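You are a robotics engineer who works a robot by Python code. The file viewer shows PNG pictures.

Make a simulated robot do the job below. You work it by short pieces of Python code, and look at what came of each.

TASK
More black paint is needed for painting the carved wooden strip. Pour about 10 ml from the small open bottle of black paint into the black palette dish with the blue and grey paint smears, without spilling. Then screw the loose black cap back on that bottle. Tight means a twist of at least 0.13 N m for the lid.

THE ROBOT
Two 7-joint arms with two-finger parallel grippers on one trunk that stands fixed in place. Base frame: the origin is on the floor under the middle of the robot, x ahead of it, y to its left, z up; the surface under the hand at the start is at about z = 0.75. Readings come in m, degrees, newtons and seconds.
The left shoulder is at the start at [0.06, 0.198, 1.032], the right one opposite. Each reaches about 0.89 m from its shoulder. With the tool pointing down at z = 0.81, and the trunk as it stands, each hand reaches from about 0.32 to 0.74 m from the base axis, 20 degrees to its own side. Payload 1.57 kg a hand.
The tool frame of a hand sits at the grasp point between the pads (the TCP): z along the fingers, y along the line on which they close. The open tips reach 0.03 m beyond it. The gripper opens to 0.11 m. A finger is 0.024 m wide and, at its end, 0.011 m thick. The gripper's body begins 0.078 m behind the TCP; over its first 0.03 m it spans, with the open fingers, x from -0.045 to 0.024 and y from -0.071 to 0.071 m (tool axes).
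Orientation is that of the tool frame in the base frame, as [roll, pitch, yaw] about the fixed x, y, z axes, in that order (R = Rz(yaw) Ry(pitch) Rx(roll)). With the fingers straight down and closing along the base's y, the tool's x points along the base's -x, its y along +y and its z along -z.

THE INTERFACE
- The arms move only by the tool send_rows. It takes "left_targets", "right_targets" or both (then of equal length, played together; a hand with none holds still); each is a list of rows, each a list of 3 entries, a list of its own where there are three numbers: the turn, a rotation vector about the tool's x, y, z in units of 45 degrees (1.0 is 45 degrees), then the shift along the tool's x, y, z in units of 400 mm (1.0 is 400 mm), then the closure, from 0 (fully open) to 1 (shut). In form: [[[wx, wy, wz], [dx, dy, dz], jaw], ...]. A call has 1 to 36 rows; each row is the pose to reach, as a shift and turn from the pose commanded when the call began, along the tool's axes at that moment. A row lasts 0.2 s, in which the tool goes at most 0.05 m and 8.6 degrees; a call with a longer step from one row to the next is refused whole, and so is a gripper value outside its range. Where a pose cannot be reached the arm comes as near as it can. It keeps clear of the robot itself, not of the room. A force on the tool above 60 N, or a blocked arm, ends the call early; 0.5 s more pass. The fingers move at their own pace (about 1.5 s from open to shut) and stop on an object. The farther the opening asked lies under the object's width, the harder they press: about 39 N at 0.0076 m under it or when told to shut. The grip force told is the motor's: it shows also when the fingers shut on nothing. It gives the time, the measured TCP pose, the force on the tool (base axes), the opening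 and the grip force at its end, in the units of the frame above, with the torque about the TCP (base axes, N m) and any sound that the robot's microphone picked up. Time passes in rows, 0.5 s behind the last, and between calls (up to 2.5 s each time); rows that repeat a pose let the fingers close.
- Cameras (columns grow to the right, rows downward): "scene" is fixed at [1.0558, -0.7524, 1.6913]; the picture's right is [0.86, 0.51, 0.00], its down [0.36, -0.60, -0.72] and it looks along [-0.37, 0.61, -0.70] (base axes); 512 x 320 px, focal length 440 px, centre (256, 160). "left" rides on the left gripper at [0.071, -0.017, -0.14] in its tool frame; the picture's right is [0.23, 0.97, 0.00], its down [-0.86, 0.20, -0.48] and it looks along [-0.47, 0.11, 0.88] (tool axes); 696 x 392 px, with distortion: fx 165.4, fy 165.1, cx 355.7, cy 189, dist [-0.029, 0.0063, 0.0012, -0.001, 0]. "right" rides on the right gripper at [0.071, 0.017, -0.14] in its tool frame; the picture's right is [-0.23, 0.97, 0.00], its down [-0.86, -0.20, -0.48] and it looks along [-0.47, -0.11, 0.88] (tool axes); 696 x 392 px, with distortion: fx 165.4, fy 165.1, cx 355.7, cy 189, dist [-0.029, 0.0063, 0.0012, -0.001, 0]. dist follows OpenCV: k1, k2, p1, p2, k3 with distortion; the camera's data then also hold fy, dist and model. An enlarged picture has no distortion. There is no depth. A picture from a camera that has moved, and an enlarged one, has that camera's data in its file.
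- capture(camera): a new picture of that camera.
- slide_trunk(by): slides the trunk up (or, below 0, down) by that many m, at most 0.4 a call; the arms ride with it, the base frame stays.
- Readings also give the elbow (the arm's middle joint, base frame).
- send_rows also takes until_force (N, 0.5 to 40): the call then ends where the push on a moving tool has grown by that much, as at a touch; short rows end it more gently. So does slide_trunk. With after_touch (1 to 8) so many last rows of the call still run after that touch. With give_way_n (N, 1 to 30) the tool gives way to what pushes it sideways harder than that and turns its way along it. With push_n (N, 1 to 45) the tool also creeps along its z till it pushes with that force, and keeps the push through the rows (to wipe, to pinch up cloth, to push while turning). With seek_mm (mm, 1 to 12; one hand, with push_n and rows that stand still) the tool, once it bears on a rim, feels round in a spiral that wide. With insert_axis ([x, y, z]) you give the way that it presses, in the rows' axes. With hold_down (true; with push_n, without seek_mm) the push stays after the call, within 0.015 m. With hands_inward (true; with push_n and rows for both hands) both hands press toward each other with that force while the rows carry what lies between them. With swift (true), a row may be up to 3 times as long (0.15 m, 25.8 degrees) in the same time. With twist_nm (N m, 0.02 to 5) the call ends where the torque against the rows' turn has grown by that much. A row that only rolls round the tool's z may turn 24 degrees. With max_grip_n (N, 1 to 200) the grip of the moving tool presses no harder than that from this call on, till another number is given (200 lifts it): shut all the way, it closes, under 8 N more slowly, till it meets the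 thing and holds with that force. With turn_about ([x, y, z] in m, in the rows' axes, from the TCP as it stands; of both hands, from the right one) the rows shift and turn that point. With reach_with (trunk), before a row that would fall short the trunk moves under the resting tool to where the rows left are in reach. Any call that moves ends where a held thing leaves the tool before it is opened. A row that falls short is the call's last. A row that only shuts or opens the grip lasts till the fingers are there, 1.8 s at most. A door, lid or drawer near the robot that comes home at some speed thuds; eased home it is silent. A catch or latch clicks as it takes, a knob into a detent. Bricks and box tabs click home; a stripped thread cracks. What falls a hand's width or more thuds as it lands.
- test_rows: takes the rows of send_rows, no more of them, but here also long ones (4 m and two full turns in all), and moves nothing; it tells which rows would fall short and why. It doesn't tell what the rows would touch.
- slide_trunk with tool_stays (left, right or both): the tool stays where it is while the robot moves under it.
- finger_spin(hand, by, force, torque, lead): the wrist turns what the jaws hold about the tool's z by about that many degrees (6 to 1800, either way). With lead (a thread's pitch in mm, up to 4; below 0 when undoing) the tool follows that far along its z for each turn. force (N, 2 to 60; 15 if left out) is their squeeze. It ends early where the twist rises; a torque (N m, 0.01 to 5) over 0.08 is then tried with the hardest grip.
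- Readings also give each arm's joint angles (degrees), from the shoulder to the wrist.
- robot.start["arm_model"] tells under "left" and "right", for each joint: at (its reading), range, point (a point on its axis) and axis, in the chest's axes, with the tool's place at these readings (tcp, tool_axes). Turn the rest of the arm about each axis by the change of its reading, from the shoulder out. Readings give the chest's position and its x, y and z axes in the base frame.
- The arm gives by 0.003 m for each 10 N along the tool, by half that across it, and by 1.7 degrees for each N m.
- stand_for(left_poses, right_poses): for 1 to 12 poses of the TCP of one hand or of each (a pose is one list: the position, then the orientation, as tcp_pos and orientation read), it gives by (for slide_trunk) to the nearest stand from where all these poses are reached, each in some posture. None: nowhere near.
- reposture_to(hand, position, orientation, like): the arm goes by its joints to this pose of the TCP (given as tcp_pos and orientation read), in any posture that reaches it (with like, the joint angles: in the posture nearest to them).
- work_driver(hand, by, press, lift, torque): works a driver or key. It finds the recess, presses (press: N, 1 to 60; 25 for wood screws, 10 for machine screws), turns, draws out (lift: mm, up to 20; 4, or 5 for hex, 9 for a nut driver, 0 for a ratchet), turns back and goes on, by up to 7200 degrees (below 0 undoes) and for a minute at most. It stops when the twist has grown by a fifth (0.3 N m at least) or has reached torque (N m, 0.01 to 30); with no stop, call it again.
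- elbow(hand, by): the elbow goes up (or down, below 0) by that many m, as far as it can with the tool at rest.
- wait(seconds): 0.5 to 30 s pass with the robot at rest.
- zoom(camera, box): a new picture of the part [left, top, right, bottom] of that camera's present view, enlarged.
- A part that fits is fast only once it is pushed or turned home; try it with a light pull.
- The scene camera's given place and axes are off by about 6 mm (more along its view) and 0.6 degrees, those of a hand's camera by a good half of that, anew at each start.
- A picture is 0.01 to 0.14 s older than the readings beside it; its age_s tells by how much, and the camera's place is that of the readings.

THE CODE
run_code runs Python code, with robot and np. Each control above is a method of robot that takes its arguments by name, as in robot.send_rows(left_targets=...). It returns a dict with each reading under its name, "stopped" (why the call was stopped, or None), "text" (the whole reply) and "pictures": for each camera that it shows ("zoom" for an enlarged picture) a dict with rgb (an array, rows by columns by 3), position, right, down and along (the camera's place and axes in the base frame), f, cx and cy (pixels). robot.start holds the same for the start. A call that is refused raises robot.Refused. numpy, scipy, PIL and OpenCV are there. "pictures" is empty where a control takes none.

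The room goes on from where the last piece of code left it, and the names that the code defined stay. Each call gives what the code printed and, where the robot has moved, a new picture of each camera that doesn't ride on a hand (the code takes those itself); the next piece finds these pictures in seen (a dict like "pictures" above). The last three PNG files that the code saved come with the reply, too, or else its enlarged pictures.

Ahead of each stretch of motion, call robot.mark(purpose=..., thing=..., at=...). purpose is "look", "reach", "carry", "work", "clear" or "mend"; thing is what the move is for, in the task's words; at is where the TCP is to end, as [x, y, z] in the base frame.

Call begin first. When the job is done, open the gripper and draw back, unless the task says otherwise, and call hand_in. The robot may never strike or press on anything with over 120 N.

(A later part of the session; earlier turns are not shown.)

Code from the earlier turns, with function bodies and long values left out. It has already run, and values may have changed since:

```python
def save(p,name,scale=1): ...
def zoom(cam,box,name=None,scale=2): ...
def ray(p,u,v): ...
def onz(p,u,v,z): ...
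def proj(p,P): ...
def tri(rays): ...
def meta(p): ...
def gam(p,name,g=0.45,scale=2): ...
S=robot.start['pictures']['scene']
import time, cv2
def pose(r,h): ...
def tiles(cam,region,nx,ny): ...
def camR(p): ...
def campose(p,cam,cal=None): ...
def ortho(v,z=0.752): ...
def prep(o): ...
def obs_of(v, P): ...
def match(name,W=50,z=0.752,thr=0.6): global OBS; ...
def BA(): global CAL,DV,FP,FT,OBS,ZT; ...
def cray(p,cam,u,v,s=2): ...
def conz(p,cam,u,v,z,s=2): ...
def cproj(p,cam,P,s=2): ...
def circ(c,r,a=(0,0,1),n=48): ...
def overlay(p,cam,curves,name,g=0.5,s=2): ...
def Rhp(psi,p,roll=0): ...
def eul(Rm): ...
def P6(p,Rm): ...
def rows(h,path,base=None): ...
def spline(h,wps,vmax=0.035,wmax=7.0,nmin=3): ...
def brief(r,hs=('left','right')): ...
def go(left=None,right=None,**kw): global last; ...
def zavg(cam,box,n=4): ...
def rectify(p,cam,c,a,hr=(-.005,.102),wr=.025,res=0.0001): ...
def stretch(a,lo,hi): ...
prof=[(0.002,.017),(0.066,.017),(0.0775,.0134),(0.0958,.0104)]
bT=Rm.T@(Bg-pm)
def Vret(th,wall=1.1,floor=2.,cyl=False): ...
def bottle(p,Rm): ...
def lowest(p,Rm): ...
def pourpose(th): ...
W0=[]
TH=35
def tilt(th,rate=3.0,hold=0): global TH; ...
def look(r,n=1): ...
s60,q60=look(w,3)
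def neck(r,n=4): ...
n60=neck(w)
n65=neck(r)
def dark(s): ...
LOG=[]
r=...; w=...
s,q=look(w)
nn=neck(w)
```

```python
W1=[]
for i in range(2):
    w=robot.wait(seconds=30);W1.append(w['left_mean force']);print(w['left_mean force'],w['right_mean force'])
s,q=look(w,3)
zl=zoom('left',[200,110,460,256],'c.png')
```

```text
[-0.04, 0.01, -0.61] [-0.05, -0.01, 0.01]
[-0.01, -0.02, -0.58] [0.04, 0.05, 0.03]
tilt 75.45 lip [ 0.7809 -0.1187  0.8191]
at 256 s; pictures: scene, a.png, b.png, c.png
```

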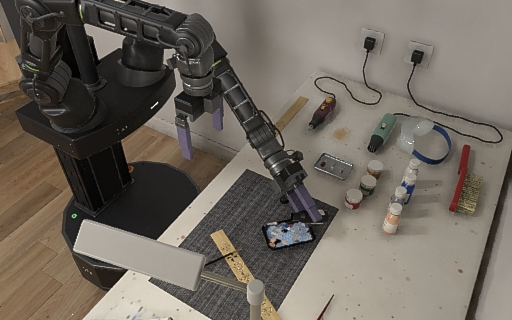

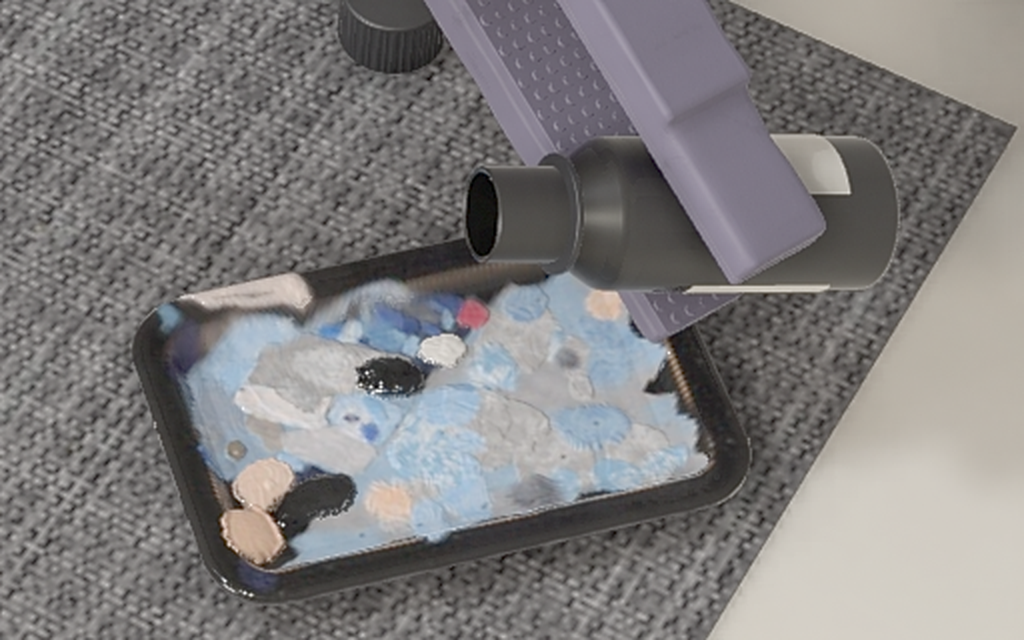

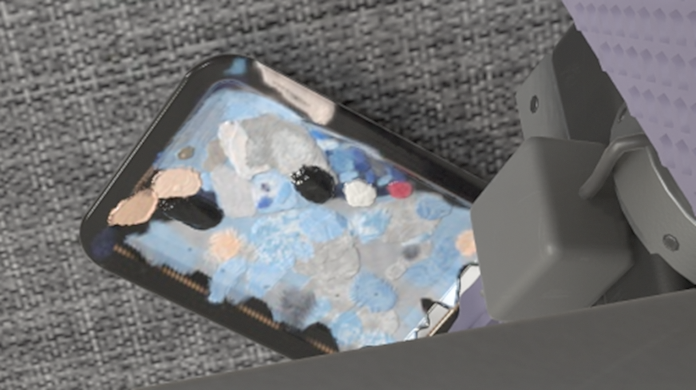

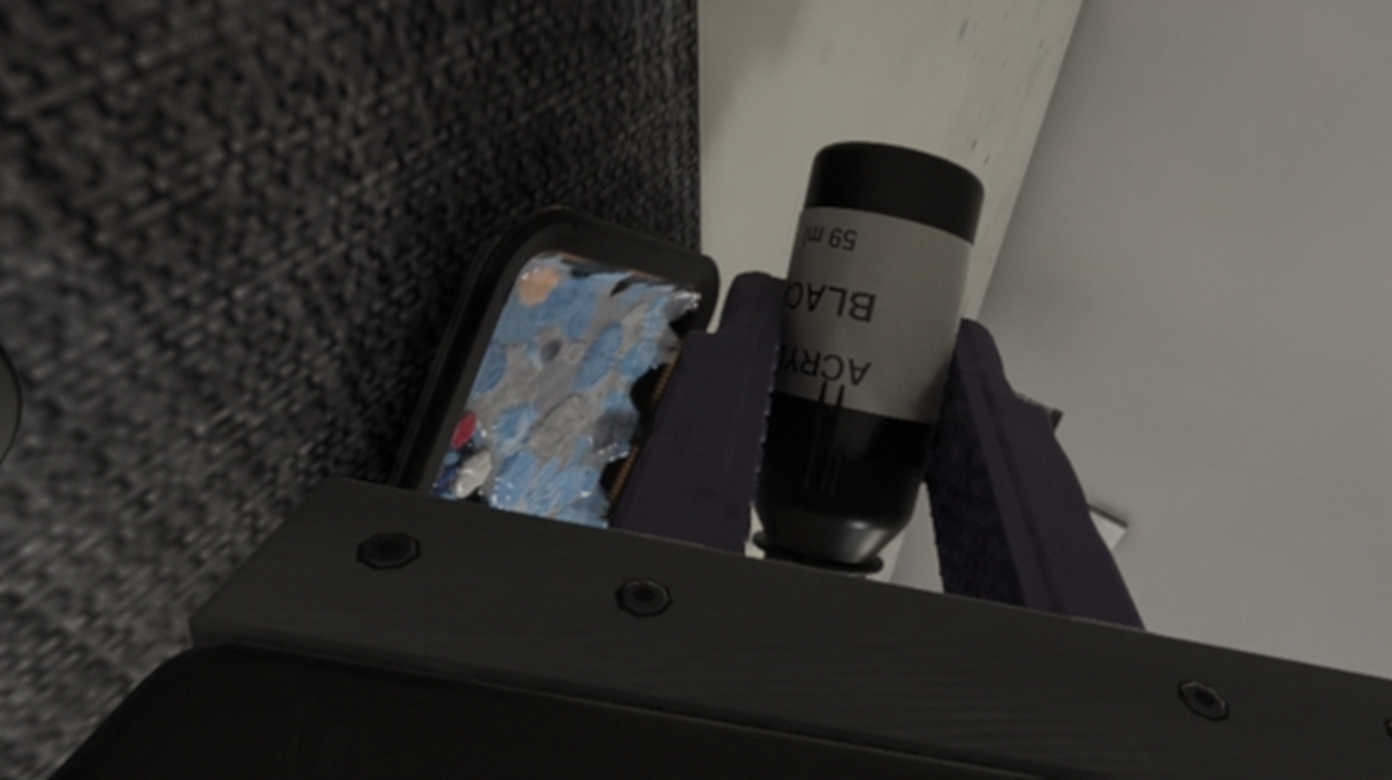

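```python
s75=s; W0+=W1
import io,contextlib
def quiet(f,*a,**k):
    with contextlib.redirect_stdout(io.StringIO()): return f(*a,**k)
def dark(s):
    g=np.asarray(s['rgb']).mean(2); g0=s75['rgb'].mean(2)
    roi=(slice(165,245),slice(200,300))
    return int(((g[roi]<0.6*g0[roi])&(g0[roi]>80)).sum())
for th in (77,78.5,80,81.5):
    r=quiet(tilt,th); s1=zoom('scene',[250,198,340,254]); LOG.append((r['t'],bottle(*pose(r,'left'))['tilt'],dark(s1)));print(LOG[-1]); w=r
    if dark(s1)>12: break
    w=robot.wait(seconds=2); s=zoom('scene',[250,198,340,254])
    LOG.append((w['t'],bottle(*pose(w,'left'))['tilt'],dark(s)));print(LOG[-1])
    if dark(s)>12: break
s,q=look(w);nn=neck(w,2);save({'rgb':stretch(nn['rgb'],0,120)},'c.png',1.4)
```

```text
(259.1, np.float64(77.31846694360961), 0)
(261.2, np.float64(77.2264986914341), 0)
(262.0, np.float64(78.5927878065671), 0)
(264.1, np.float64(78.5536743195766), 0)
(265.0, np.float64(80.15792739215591), 0)
(267.1, np.float64(80.02688780322555), 10)
(268.0, np.float64(81.59347746900266), 10)
(270.1, np.float64(81.4625688762655), 1357)
tilt 81.46 lip [ 0.7812 -0.1185  0.8132]
at 271 s; pictures: scene, a.png, b.png, c.png
```

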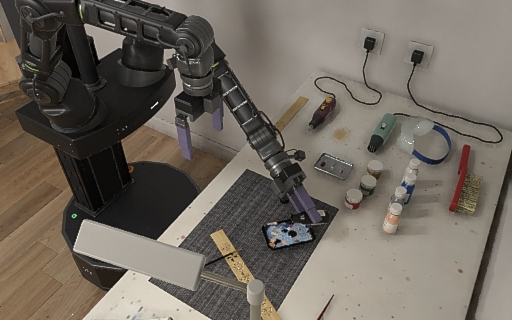

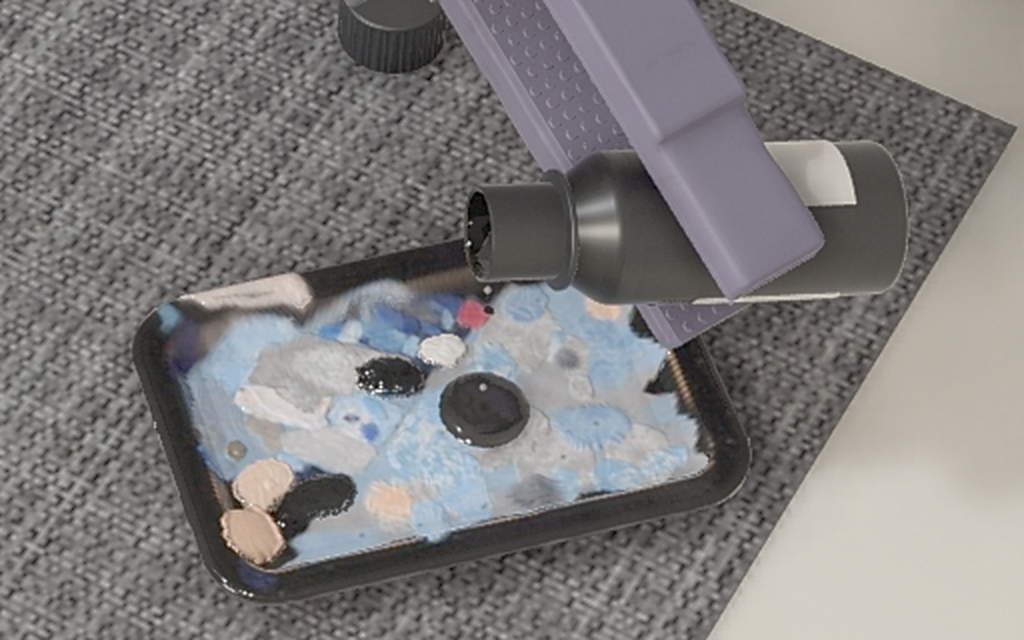

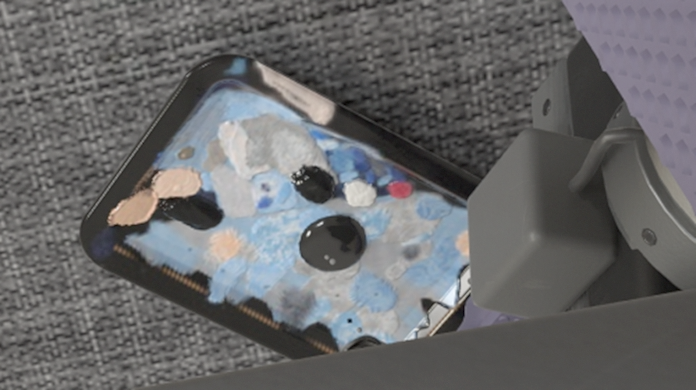

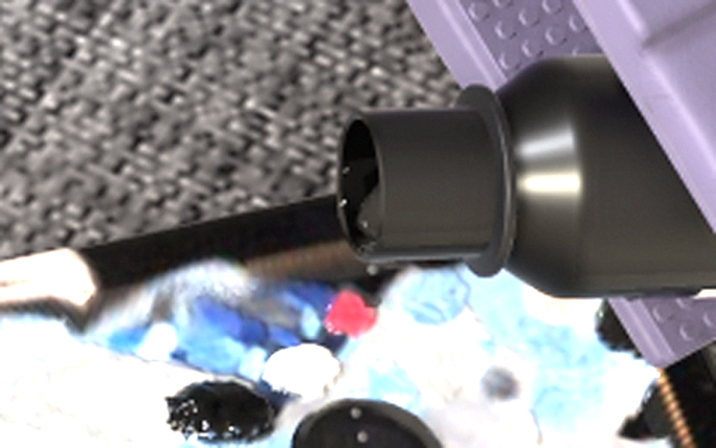

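```python
DC=np.array([.781,-.120])
def dortho(p,cam,z=.7566,half=.065,res=.0002):
    xx,yy=np.meshgrid(np.arange(-half,half,res)+DC[0],np.arange(-half,half,res)+DC[1],indexing='ij')
    uv=cproj(p,cam,np.stack([xx,yy,np.full_like(xx,z)],-1),1)-.5
    return cv2.remap(np.asarray(p['rgb']).astype(np.float32),uv[...,0].astype(np.float32),uv[...,1].astype(np.float32),cv2.INTER_LINEAR)
ref={'scene':dortho(s75,'scene').mean(2),'right':dortho(q60,'right').mean(2)}
def puddle(p,cam):
    g=dortho(p,cam).mean(2); m=((g<0.55*ref[cam])&(ref[cam]>50)).astype(np.uint8)
    m=cv2.morphologyEx(m,cv2.MORPH_OPEN,np.ones((13,13),np.uint8))
    cn,_=cv2.findContours(m,cv2.RETR_EXTERNAL,cv2.CHAIN_APPROX_NONE)
    cn=[c for c in cn if cv2.pointPolygonTest(cv2.convexHull(c),(325,325),True)>-10]
    if not cn: return None
    c=cv2.convexHull(max(cn,key=cv2.contourArea)); A=cv2.contourArea(c)*.04
    return round(A),round(2*np.sqrt(A/np.pi),1)
PL=[]
def plog(w):
    s,q=quiet(look,w); PL.append((w['t'],round(float(bottle(*pose(w,'left'))['tilt']),2),puddle(s,'scene'),puddle(q,'right'),w.get('left_mean force'),s,q)); print(PL[-1][:5]); return s,q
print(puddle(s,'scene'),puddle(q,'right'))
for d in (0.5,3,3):
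    w=robot.wait(seconds=d); s,q=plog(w)
zl=zoom('left',[270,165,350,210],'c.png')
```

```text
(341, np.float64(20.8)) (364, np.float64(21.5))
(274.2, 81.46, (657, np.float64(28.9)), (664, np.float64(29.1)), [0.04, -0.46, -0.77])
(278.7, 81.46, (817, np.float64(32.3)), (861, np.float64(33.1)), [0.02, 0.01, -0.63])
(282.6, 81.46, (874, np.float64(33.4)), (865, np.float64(33.2)), [-0.03, -0.2, -0.56])
at 284 s; pictures: scene, a.png, b.png, c.png
```

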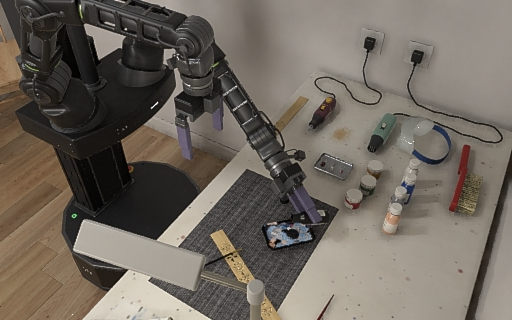

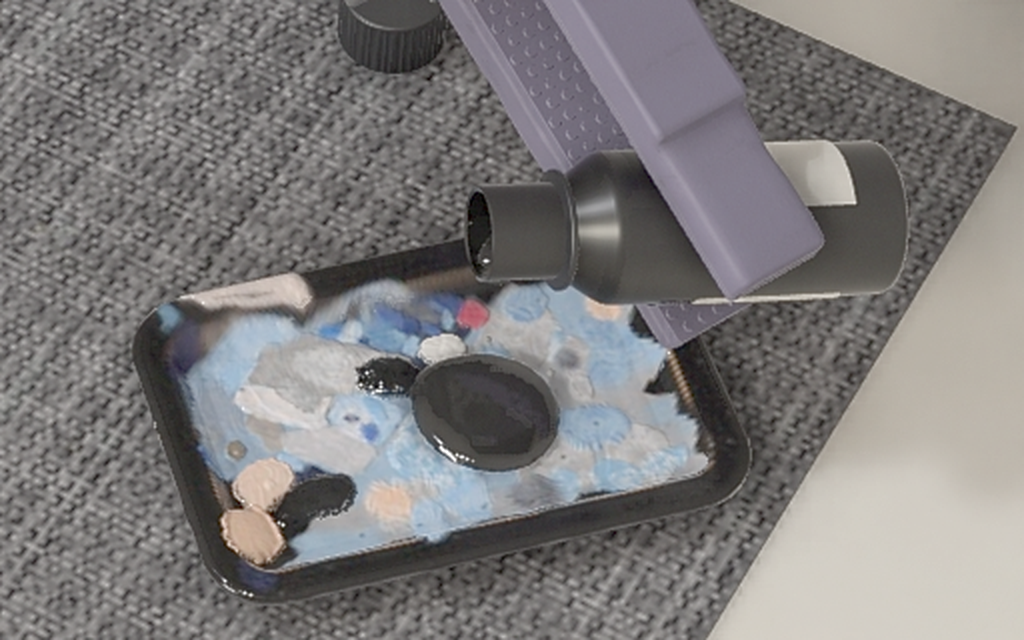

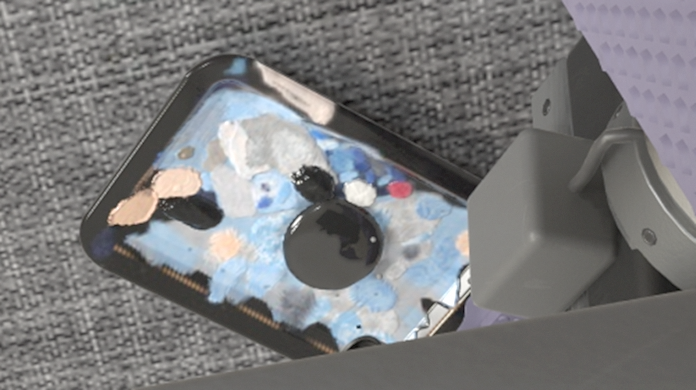

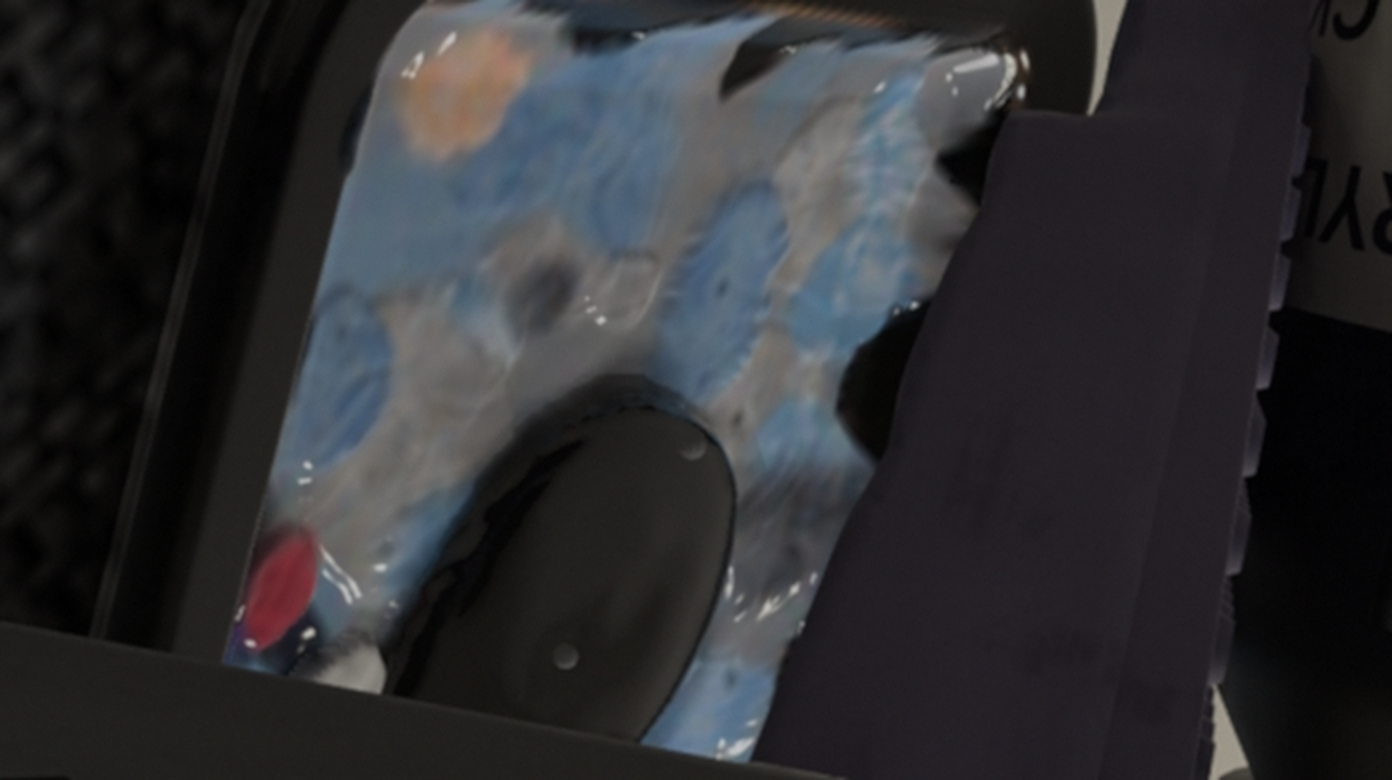

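```python
w=robot.wait(seconds=30); plog(w)
def boxfor(cam,P,hw):
    p=robot.capture(camera=cam)['pictures'][cam]; o,Rm=campose(p,cam); q=dict(p,position=o,right=Rm[:,0],down=Rm[:,1],along=Rm[:,2])
    u,v=proj(q,P); H,W=p['rgb'].shape[:2]; hh=hw*H/W
    return [int(u-hw),int(v-hh),int(u+hw),int(v+hh)]
PC=[.781,-.119,.757]
bx={c:boxfor(c,PC,h) for c,h in (('scene',26),('right',26),('left',50))}
V1={c:zavg(c,bx[c],3) for c in bx}
save({'rgb':np.hstack([(np.clip(dortho(V1[c],c,half=.026,res=.0001),0,255)/255)**.6*255 for c in V1])},'c.png',1)
```

```text
(316.3, 81.46, (908, np.float64(34.0)), (923, np.float64(34.3)), [0.05, 0.04, -0.61])
at 316 s; pictures: scene, a.png, b.png, c.png
```

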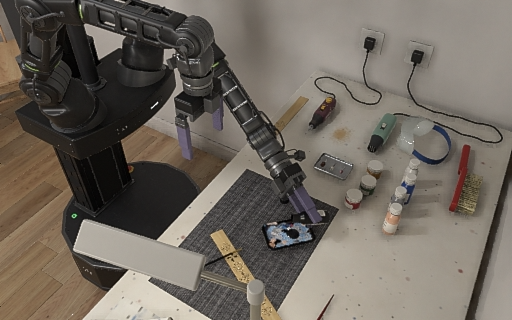

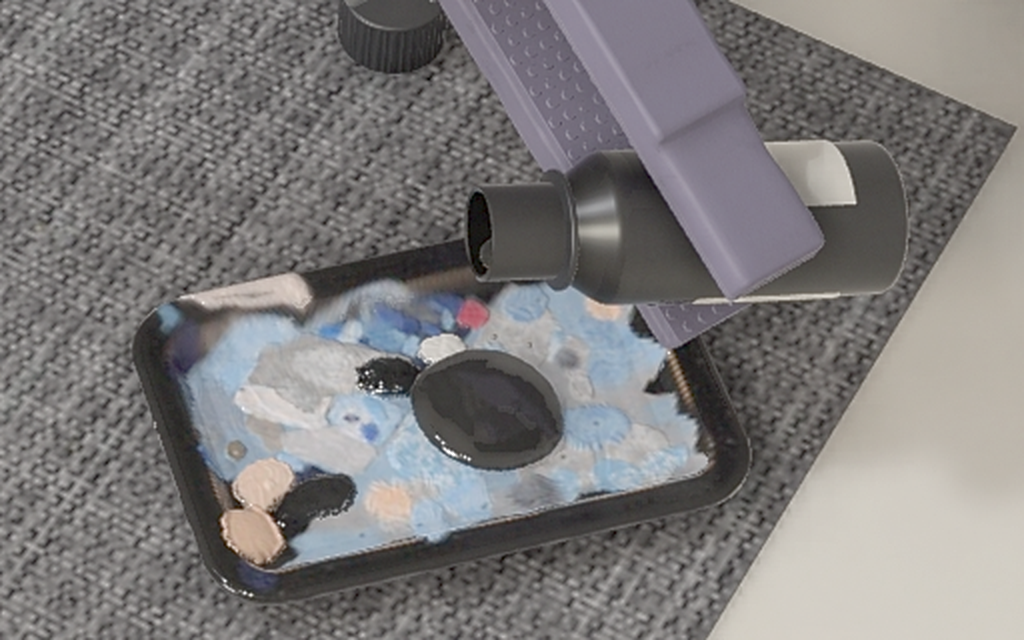

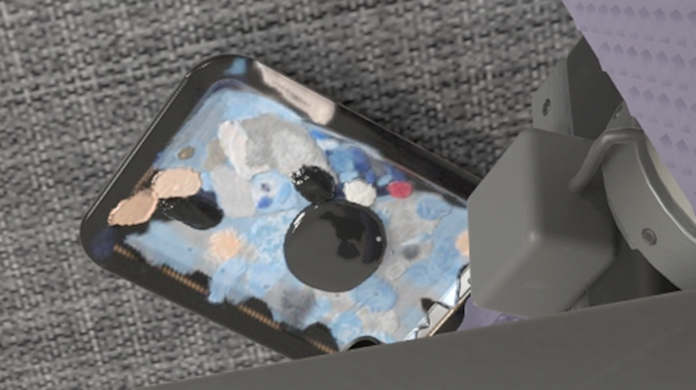

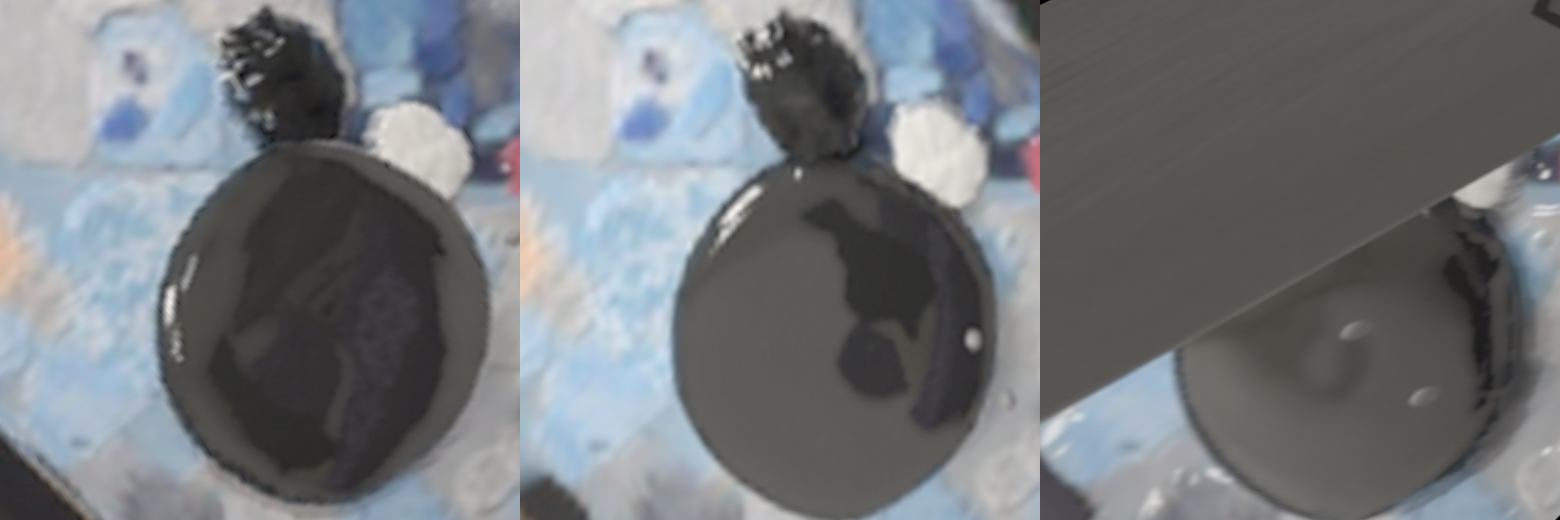

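```python
r=tilt(83)
for d in (2,4,8):
    w=robot.wait(seconds=d); s,q=plog(w)
    if PL[-1][2] and PL[-1][2][0]>2600: break
```

```text
left err mm [-1.   0.4  3.4] deg [ 0.21 -0.05  0.28]
t 316.8 stopped None
left {'tcp_pos': [0.8128, -0.0801, 0.8214], 'orientation': [115.1, -3.8, 63.6], 'wrist_force': [-0.9, 0.3, 0.3], 'wrist_torque': [0.0, 0.01, 0.04], 'finger_gap': 0.0329, 'grasp_force': 17.5, 'joint angles': [-29.9, 78.3, -29.6, 61.2, -27.2, -17.8, -60.5], 'elbow': [0.3358, 0.0799, 1.1126]}
left joints allow a turn about the tool's z of [190.0, -360.0]
chest position [0.0023, -0.0014, 1.0324]
(318.8, 83.08, (1206, np.float64(39.2)), (1205, np.float64(39.2)), [-0.05, 0.21, -0.47])
(323.9, 83.08, (1442, np.float64(42.9)), (1447, np.float64(42.9)), [0.12, 0.0, -0.61])
(332.9, 83.08, (1512, np.float64(43.9)), (1483, np.float64(43.4)), [-0.01, 0.03, -0.61])
at 333 s; pictures: scene, a.png, b.png
```

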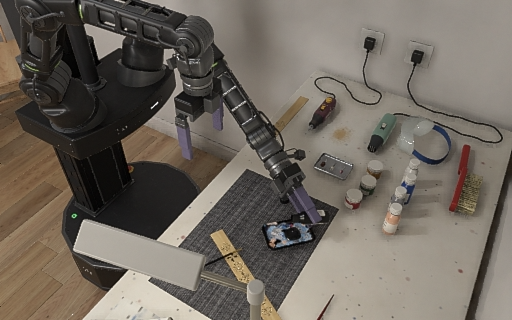

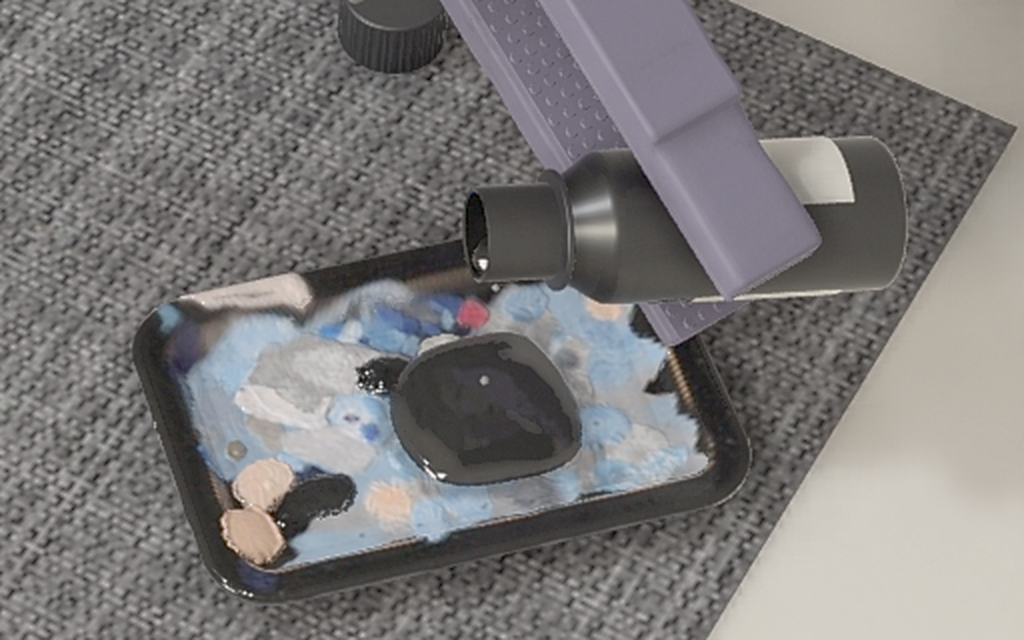

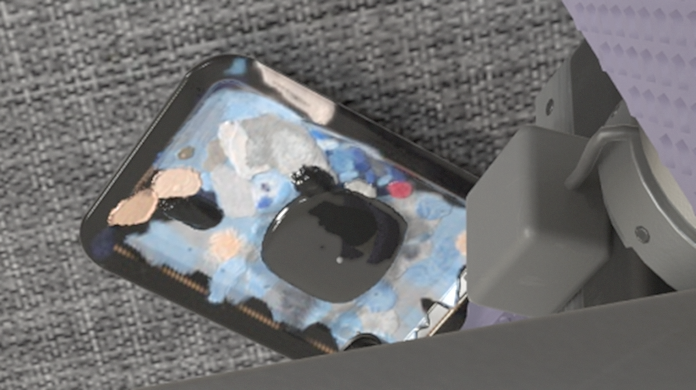

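```python
W2=[]
for i in range(3):
    w=robot.wait(seconds=30);W2.append(w['left_mean force']);plog(w)
bx={c:boxfor(c,PC,h) for c,h in (('scene',28),('right',28),('left',56))}
V2={c:zavg(c,bx[c],3) for c in bx}
save({'rgb':np.hstack([(np.clip(dortho(V2[c],c,half=.035,res=.000125),0,255)/255)**.6*255 for c in V2])},'c.png',1)
overlay(V2['left'],'left',[],'b.png',g=.6);overlay(V2['scene'],'scene',[],'a.png',g=.6)
print(campose(V2['left'],'left')[0])
```

```text
(362.9, 83.08, (1478, np.float64(43.4)), (1456, np.float64(43.1)), [0.03, -0.02, -0.55])
(392.9, 83.08, (1478, np.float64(43.4)), (1452, np.float64(43.0)), [0.03, 0.01, -0.5])
(422.9, 83.08, (1478, np.float64(43.4)), (1463, np.float64(43.2)), [-0.03, -0.02, -0.49])
[0.72061973 0.04337738 0.8666342 ]
at 423 s; pictures: scene, c.png, b.png, a.png
```

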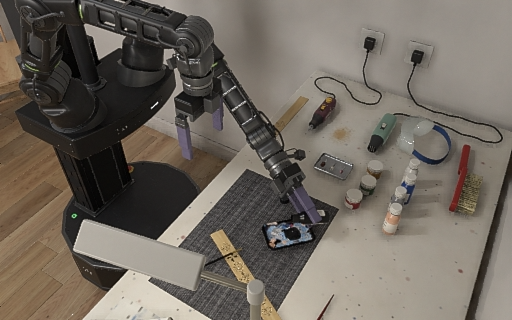

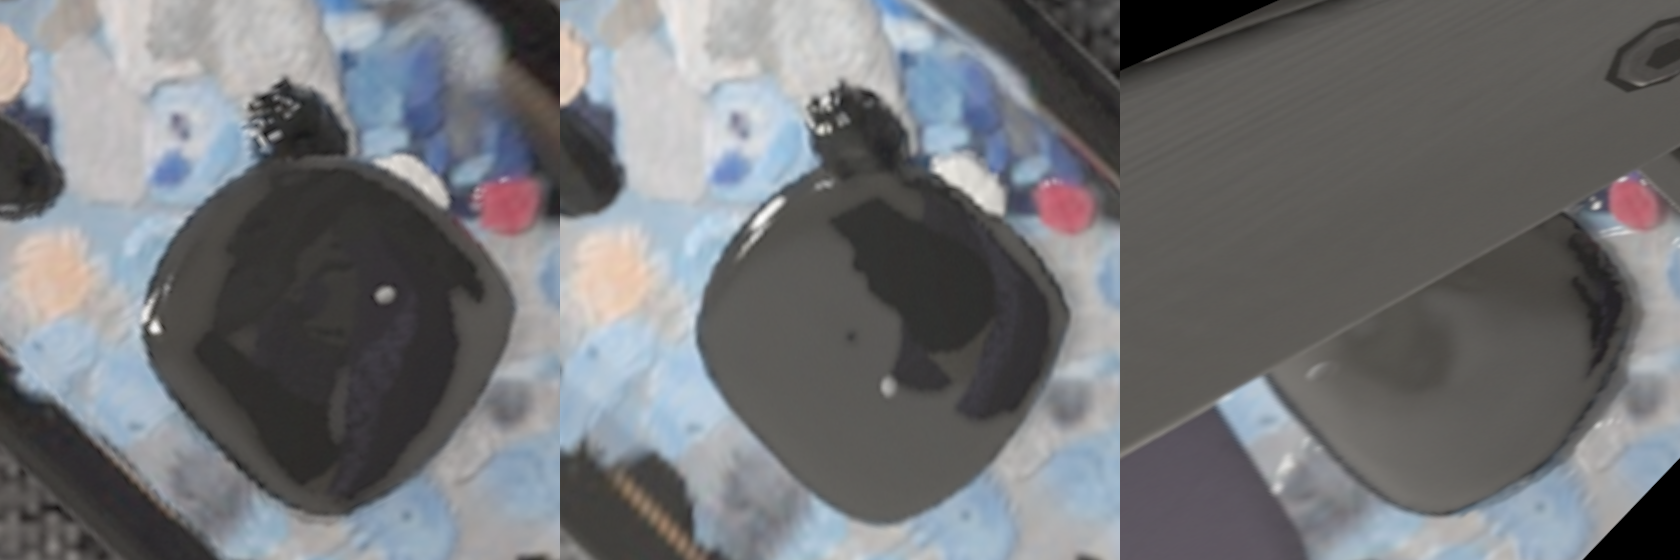

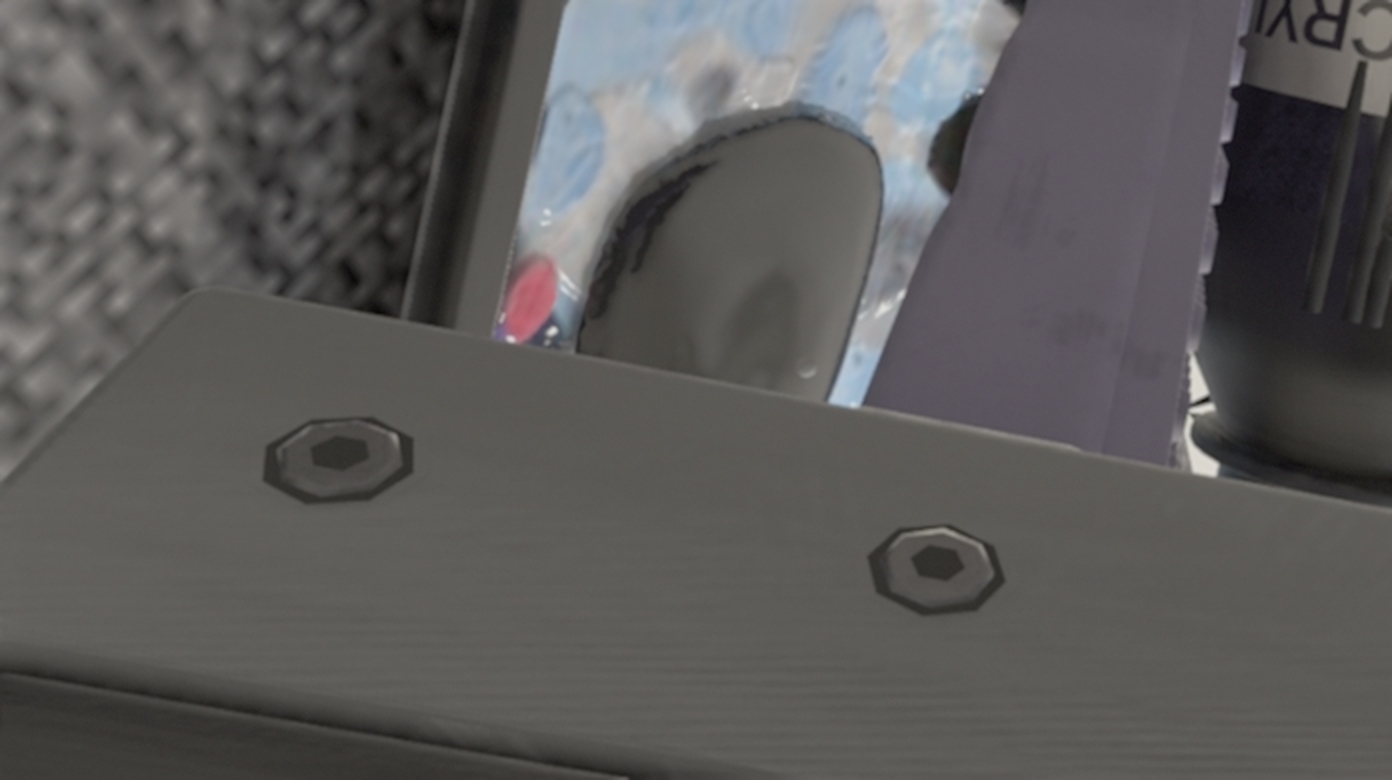

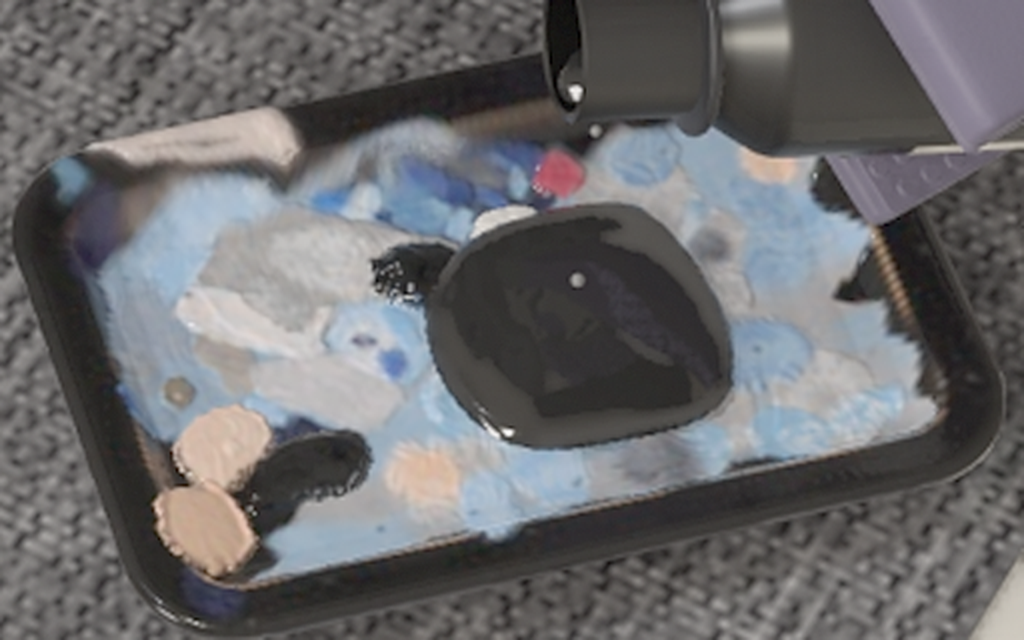

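```python
r=tilt(84.35)
for d in (3,10):
    w=robot.wait(seconds=d); s,q=plog(w)
    if PL[-1][2] and PL[-1][2][0]>2100: break
```

```text
left err mm [-1.8 -0.9  2.5] deg [-0.16  0.08 -0.03]
t 423.3 stopped None
left {'tcp_pos': [0.8123, -0.0819, 0.8205], 'orientation': [115.1, -4.9, 62.6], 'wrist_force': [-0.2, -0.4, -0.8], 'wrist_torque': [-0.02, 0.02, -0.03], 'finger_gap': 0.0328, 'grasp_force': 17.2, 'joint angles': [-29.6, 78.5, -29.5, 60.9, -28.5, -18.0, -60.8], 'elbow': [0.336, 0.0824, 1.1092]}
left joints allow a turn about the tool's z of [190.0, -360.0]
chest position [0.0024, -0.0013, 1.0324]
(426.3, 84.14, (1956, np.float64(49.9)), (1992, np.float64(50.4)), [0.04, -0.03, -0.6])
(437.4, 84.14, (2528, np.float64(56.7)), (2606, np.float64(57.6)), [-0.01, 0.04, -0.52])
at 438 s; pictures: scene, a.png, b.png
```

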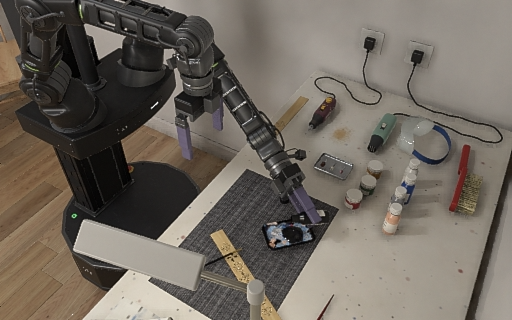

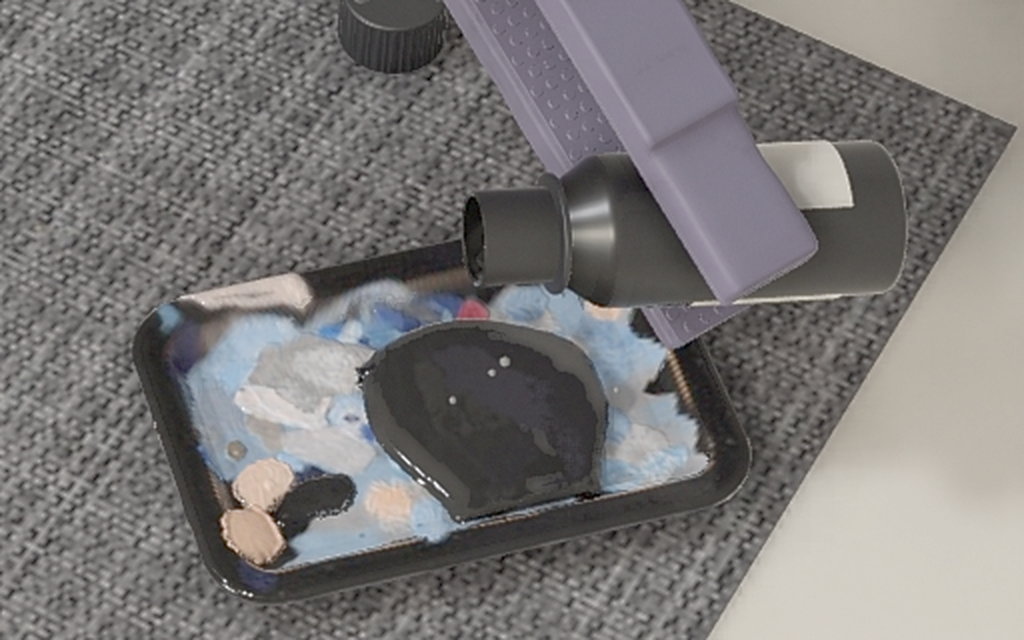

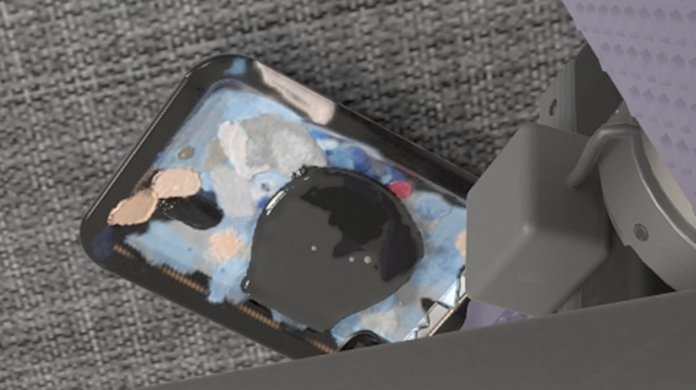

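```python
r=tilt(66,rate=4.6)
W3=[]
for i in range(5):
    w=robot.wait(seconds=30);W3.append(w['left_mean force']);plog(w)
print(np.mean(W0,0),np.mean(W3,0))
bx={c:boxfor(c,PC,h) for c,h in (('scene',34),('right',32))}
V3={c:zavg(c,bx[c],3) for c in bx}
save({'rgb':np.hstack([(np.clip(dortho(V3[c],c,half=.045,res=.000125),0,255)/255)**.6*255 for c in V3])},'c.png',1)
```

```text
left err mm [-1.6  0.6  2.8] deg [ 0.11 -0.23 -0.02]
t 441.6 stopped None
left {'tcp_pos': [0.807, -0.0764, 0.8238], 'orientation': [115.7, 14.4, 71.9], 'wrist_force': [-0.3, 0.5, -1.4], 'wrist_torque': [0.01, 0.01, 0.03], 'finger_gap': 0.0328, 'grasp_force': 17.1, 'joint angles': [-26.5, 75.1, -22.5, 63.9, -22.5, -17.7, -52.4], 'elbow': [0.3406, 0.0967, 1.1179]}
left joints allow a turn about the tool's z of [210.0, -360.0]
chest position [0.0024, -0.0013, 1.0324]
(471.6, 66.33, (2660, np.float64(58.2)), (2711, np.float64(58.8)), [0.05, -0.02, -0.53])
(501.6, 66.33, (2661, np.float64(58.2)), (2719, np.float64(58.8)), [-0.04, 0.07, -0.5])
(531.6, 66.33, (2661, np.float64(58.2)), (2721, np.float64(58.9)), [-0.04, -0.04, -0.47])
(561.6, 66.33, (2662, np.float64(58.2)), (2703, np.float64(58.7)), [-0.02, -0.02, -0.5])
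(591.6, 66.33, (2659, np.float64(58.2)), (2712, np.float64(58.8)), [0.02, 0.0, -0.51])
[-0.00571429  0.00285714 -0.59857143] [-0.006 -0.002 -0.502]
at 592 s; pictures: scene, a.png, b.png, c.png
```

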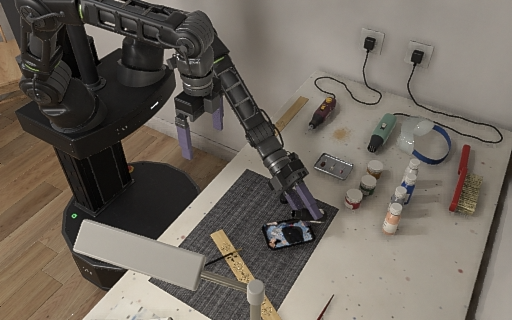

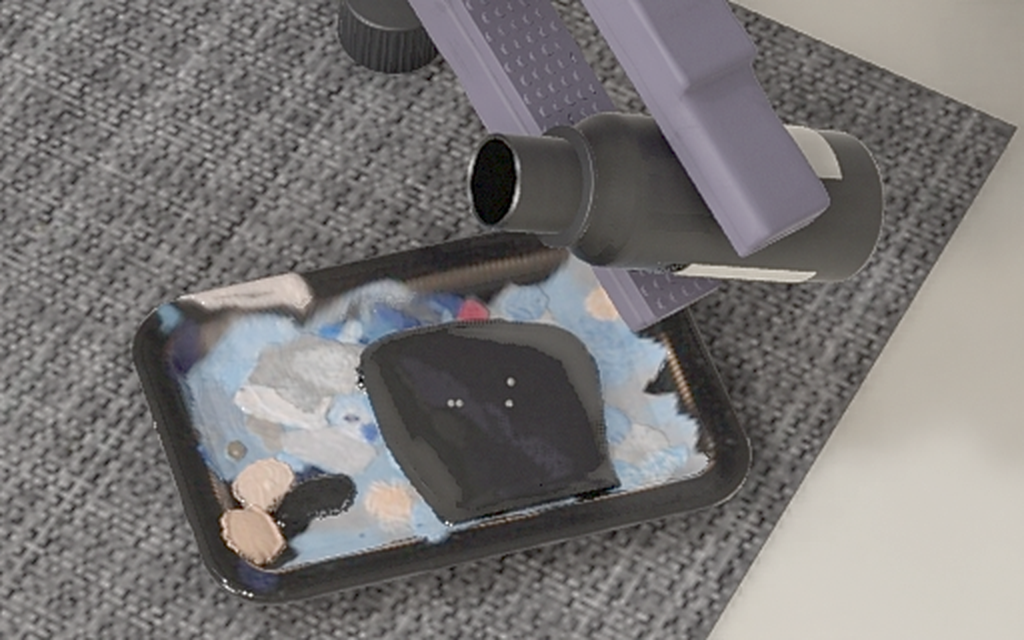

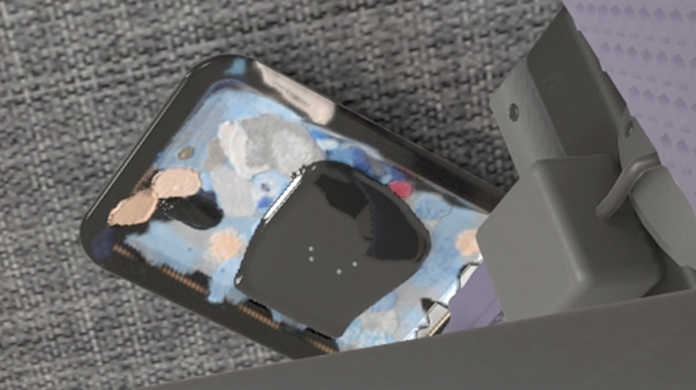

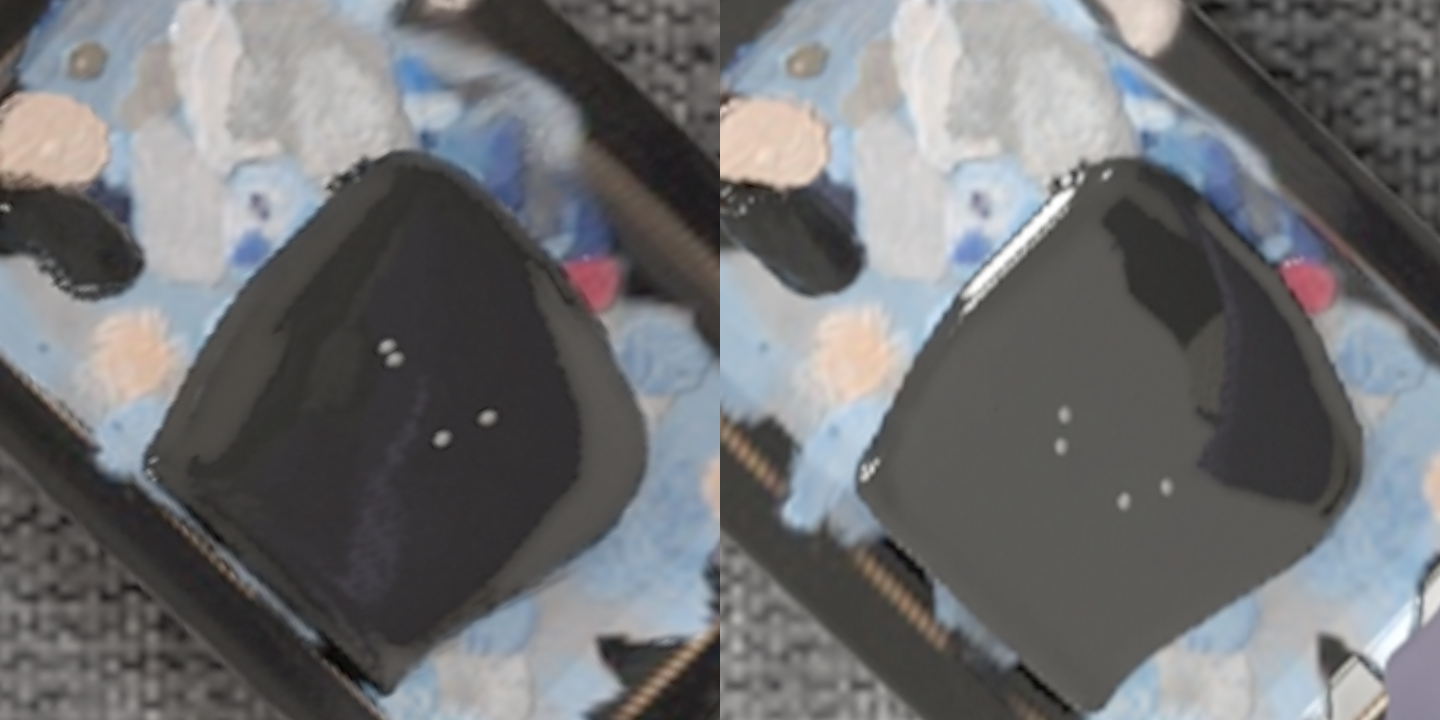

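```python
K=np.array([.597,.054,.7497]); Rk=Rhp(-40,25); pk=K-Rk@bT
robot.mark(purpose="carry",thing="small open bottle of black paint",at=pk.tolist())
wp=[pourpose(50)+(1,),pourpose(35)+(1,),([.755,-.045,.848],Rhp(-27,25,8),1),([.68,.008,.845],Rhp(-33,25),1),(pk+[.008,-.004,.028],Rk,1),(pk+[0,0,.005],Rk,1)]
path=spline('left',wp,vmax=.028,wmax=6)
print(len(path),robot.test_rows(left_targets=rows('left',path))['text'])
print(min(min(v[2] for v in lowest(p,Rm).values()) for p,Rm,_ in path[:-5]))
r=go(left=path)
r=go(left=[(pk+[0,0,d],Rk,1) for d in (.003,.001,-.001,-.003,-.005)],until_force=2.5)
b=bottle(*pose(r,'left'));print(b)
cs=[circ(b['base']+b['a']*h,r_,b['a']) for h,r_ in prof]
zs=zoom('scene',boxfor('scene',K+[0,0,.05],40));overlay(zs,'scene',cs,'a.png')
zq=zoom('right',boxfor('right',K+[0,0,.05],50));overlay(zq,'right',cs,'b.png')
zoom('scene',[240,160,370,265],'c.png')
```

```text
21 every row is in reach
0.782
left err mm [0.9 0.8 2.8] deg [ 0.13  0.02 -0.12]
t 596.8 stopped None
left {'tcp_pos': [0.5903, 0.0614, 0.8061], 'orientation': [179.8, 64.9, 139.7], 'wrist_force': [0.5, 0.6, -1.4], 'wrist_torque': [0.05, 0.01, 0.0], 'finger_gap': 0.0328, 'grasp_force': 17.0, 'joint angles': [21.6, 44.5, 15.3, 121.2, -44.8, -35.0, -15.6], 'elbow': [0.2878, 0.3367, 1.1896]}
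left joints allow a turn about the tool's z of [210.0, -350.0]
chest position [0.0017, 0.0015, 1.032]
left err mm [-1.2 -0.5  5.3] deg [ 0.13  0.02 -0.12]
t 598.5 stopped stopped in row 5 (left hand): the force on the tool changed by as much as was asked; the commanded pose now lies on the row's line, as far along as the tool got
left {'tcp_pos': [0.5882, 0.0601, 0.7986], 'orientation': [179.8, 64.9, 139.7], 'wrist_force': [0.5, -0.3, -0.8], 'wrist_torque': [-0.01, 0.02, 0.0], 'finger_gap': 0.0328, 'grasp_force': 17.1, 'joint angles': [21.5, 45.8, 14.8, 120.8, -44.5, -35.7, -16.4], 'elbow': [0.2905, 0.3402, 1.1829]}
left joints allow a turn about the tool's z of [210.0, -350.0]
chest position [0.0017, 0.0016, 1.0319]
stopped in row 5 (left hand) the force on the tool changed by as much as was asked; the commanded pose now lies on the row's line, as far along as the tool got
{'a': array([ 3.85870010e-04, -2.26148145e-03,  9.99997368e-01]), 'base': array([0.59578157, 0.05355268, 0.74998136]), 'mouth': array([0.5958185 , 0.05333625, 0.84568111]), 'lip': array([0.59741636, 0.04397162, 0.84565931]), 'tilt': np.float64(0.1314460995746182)}
at 599 s; pictures: scene, a.png, b.png, c.png
```

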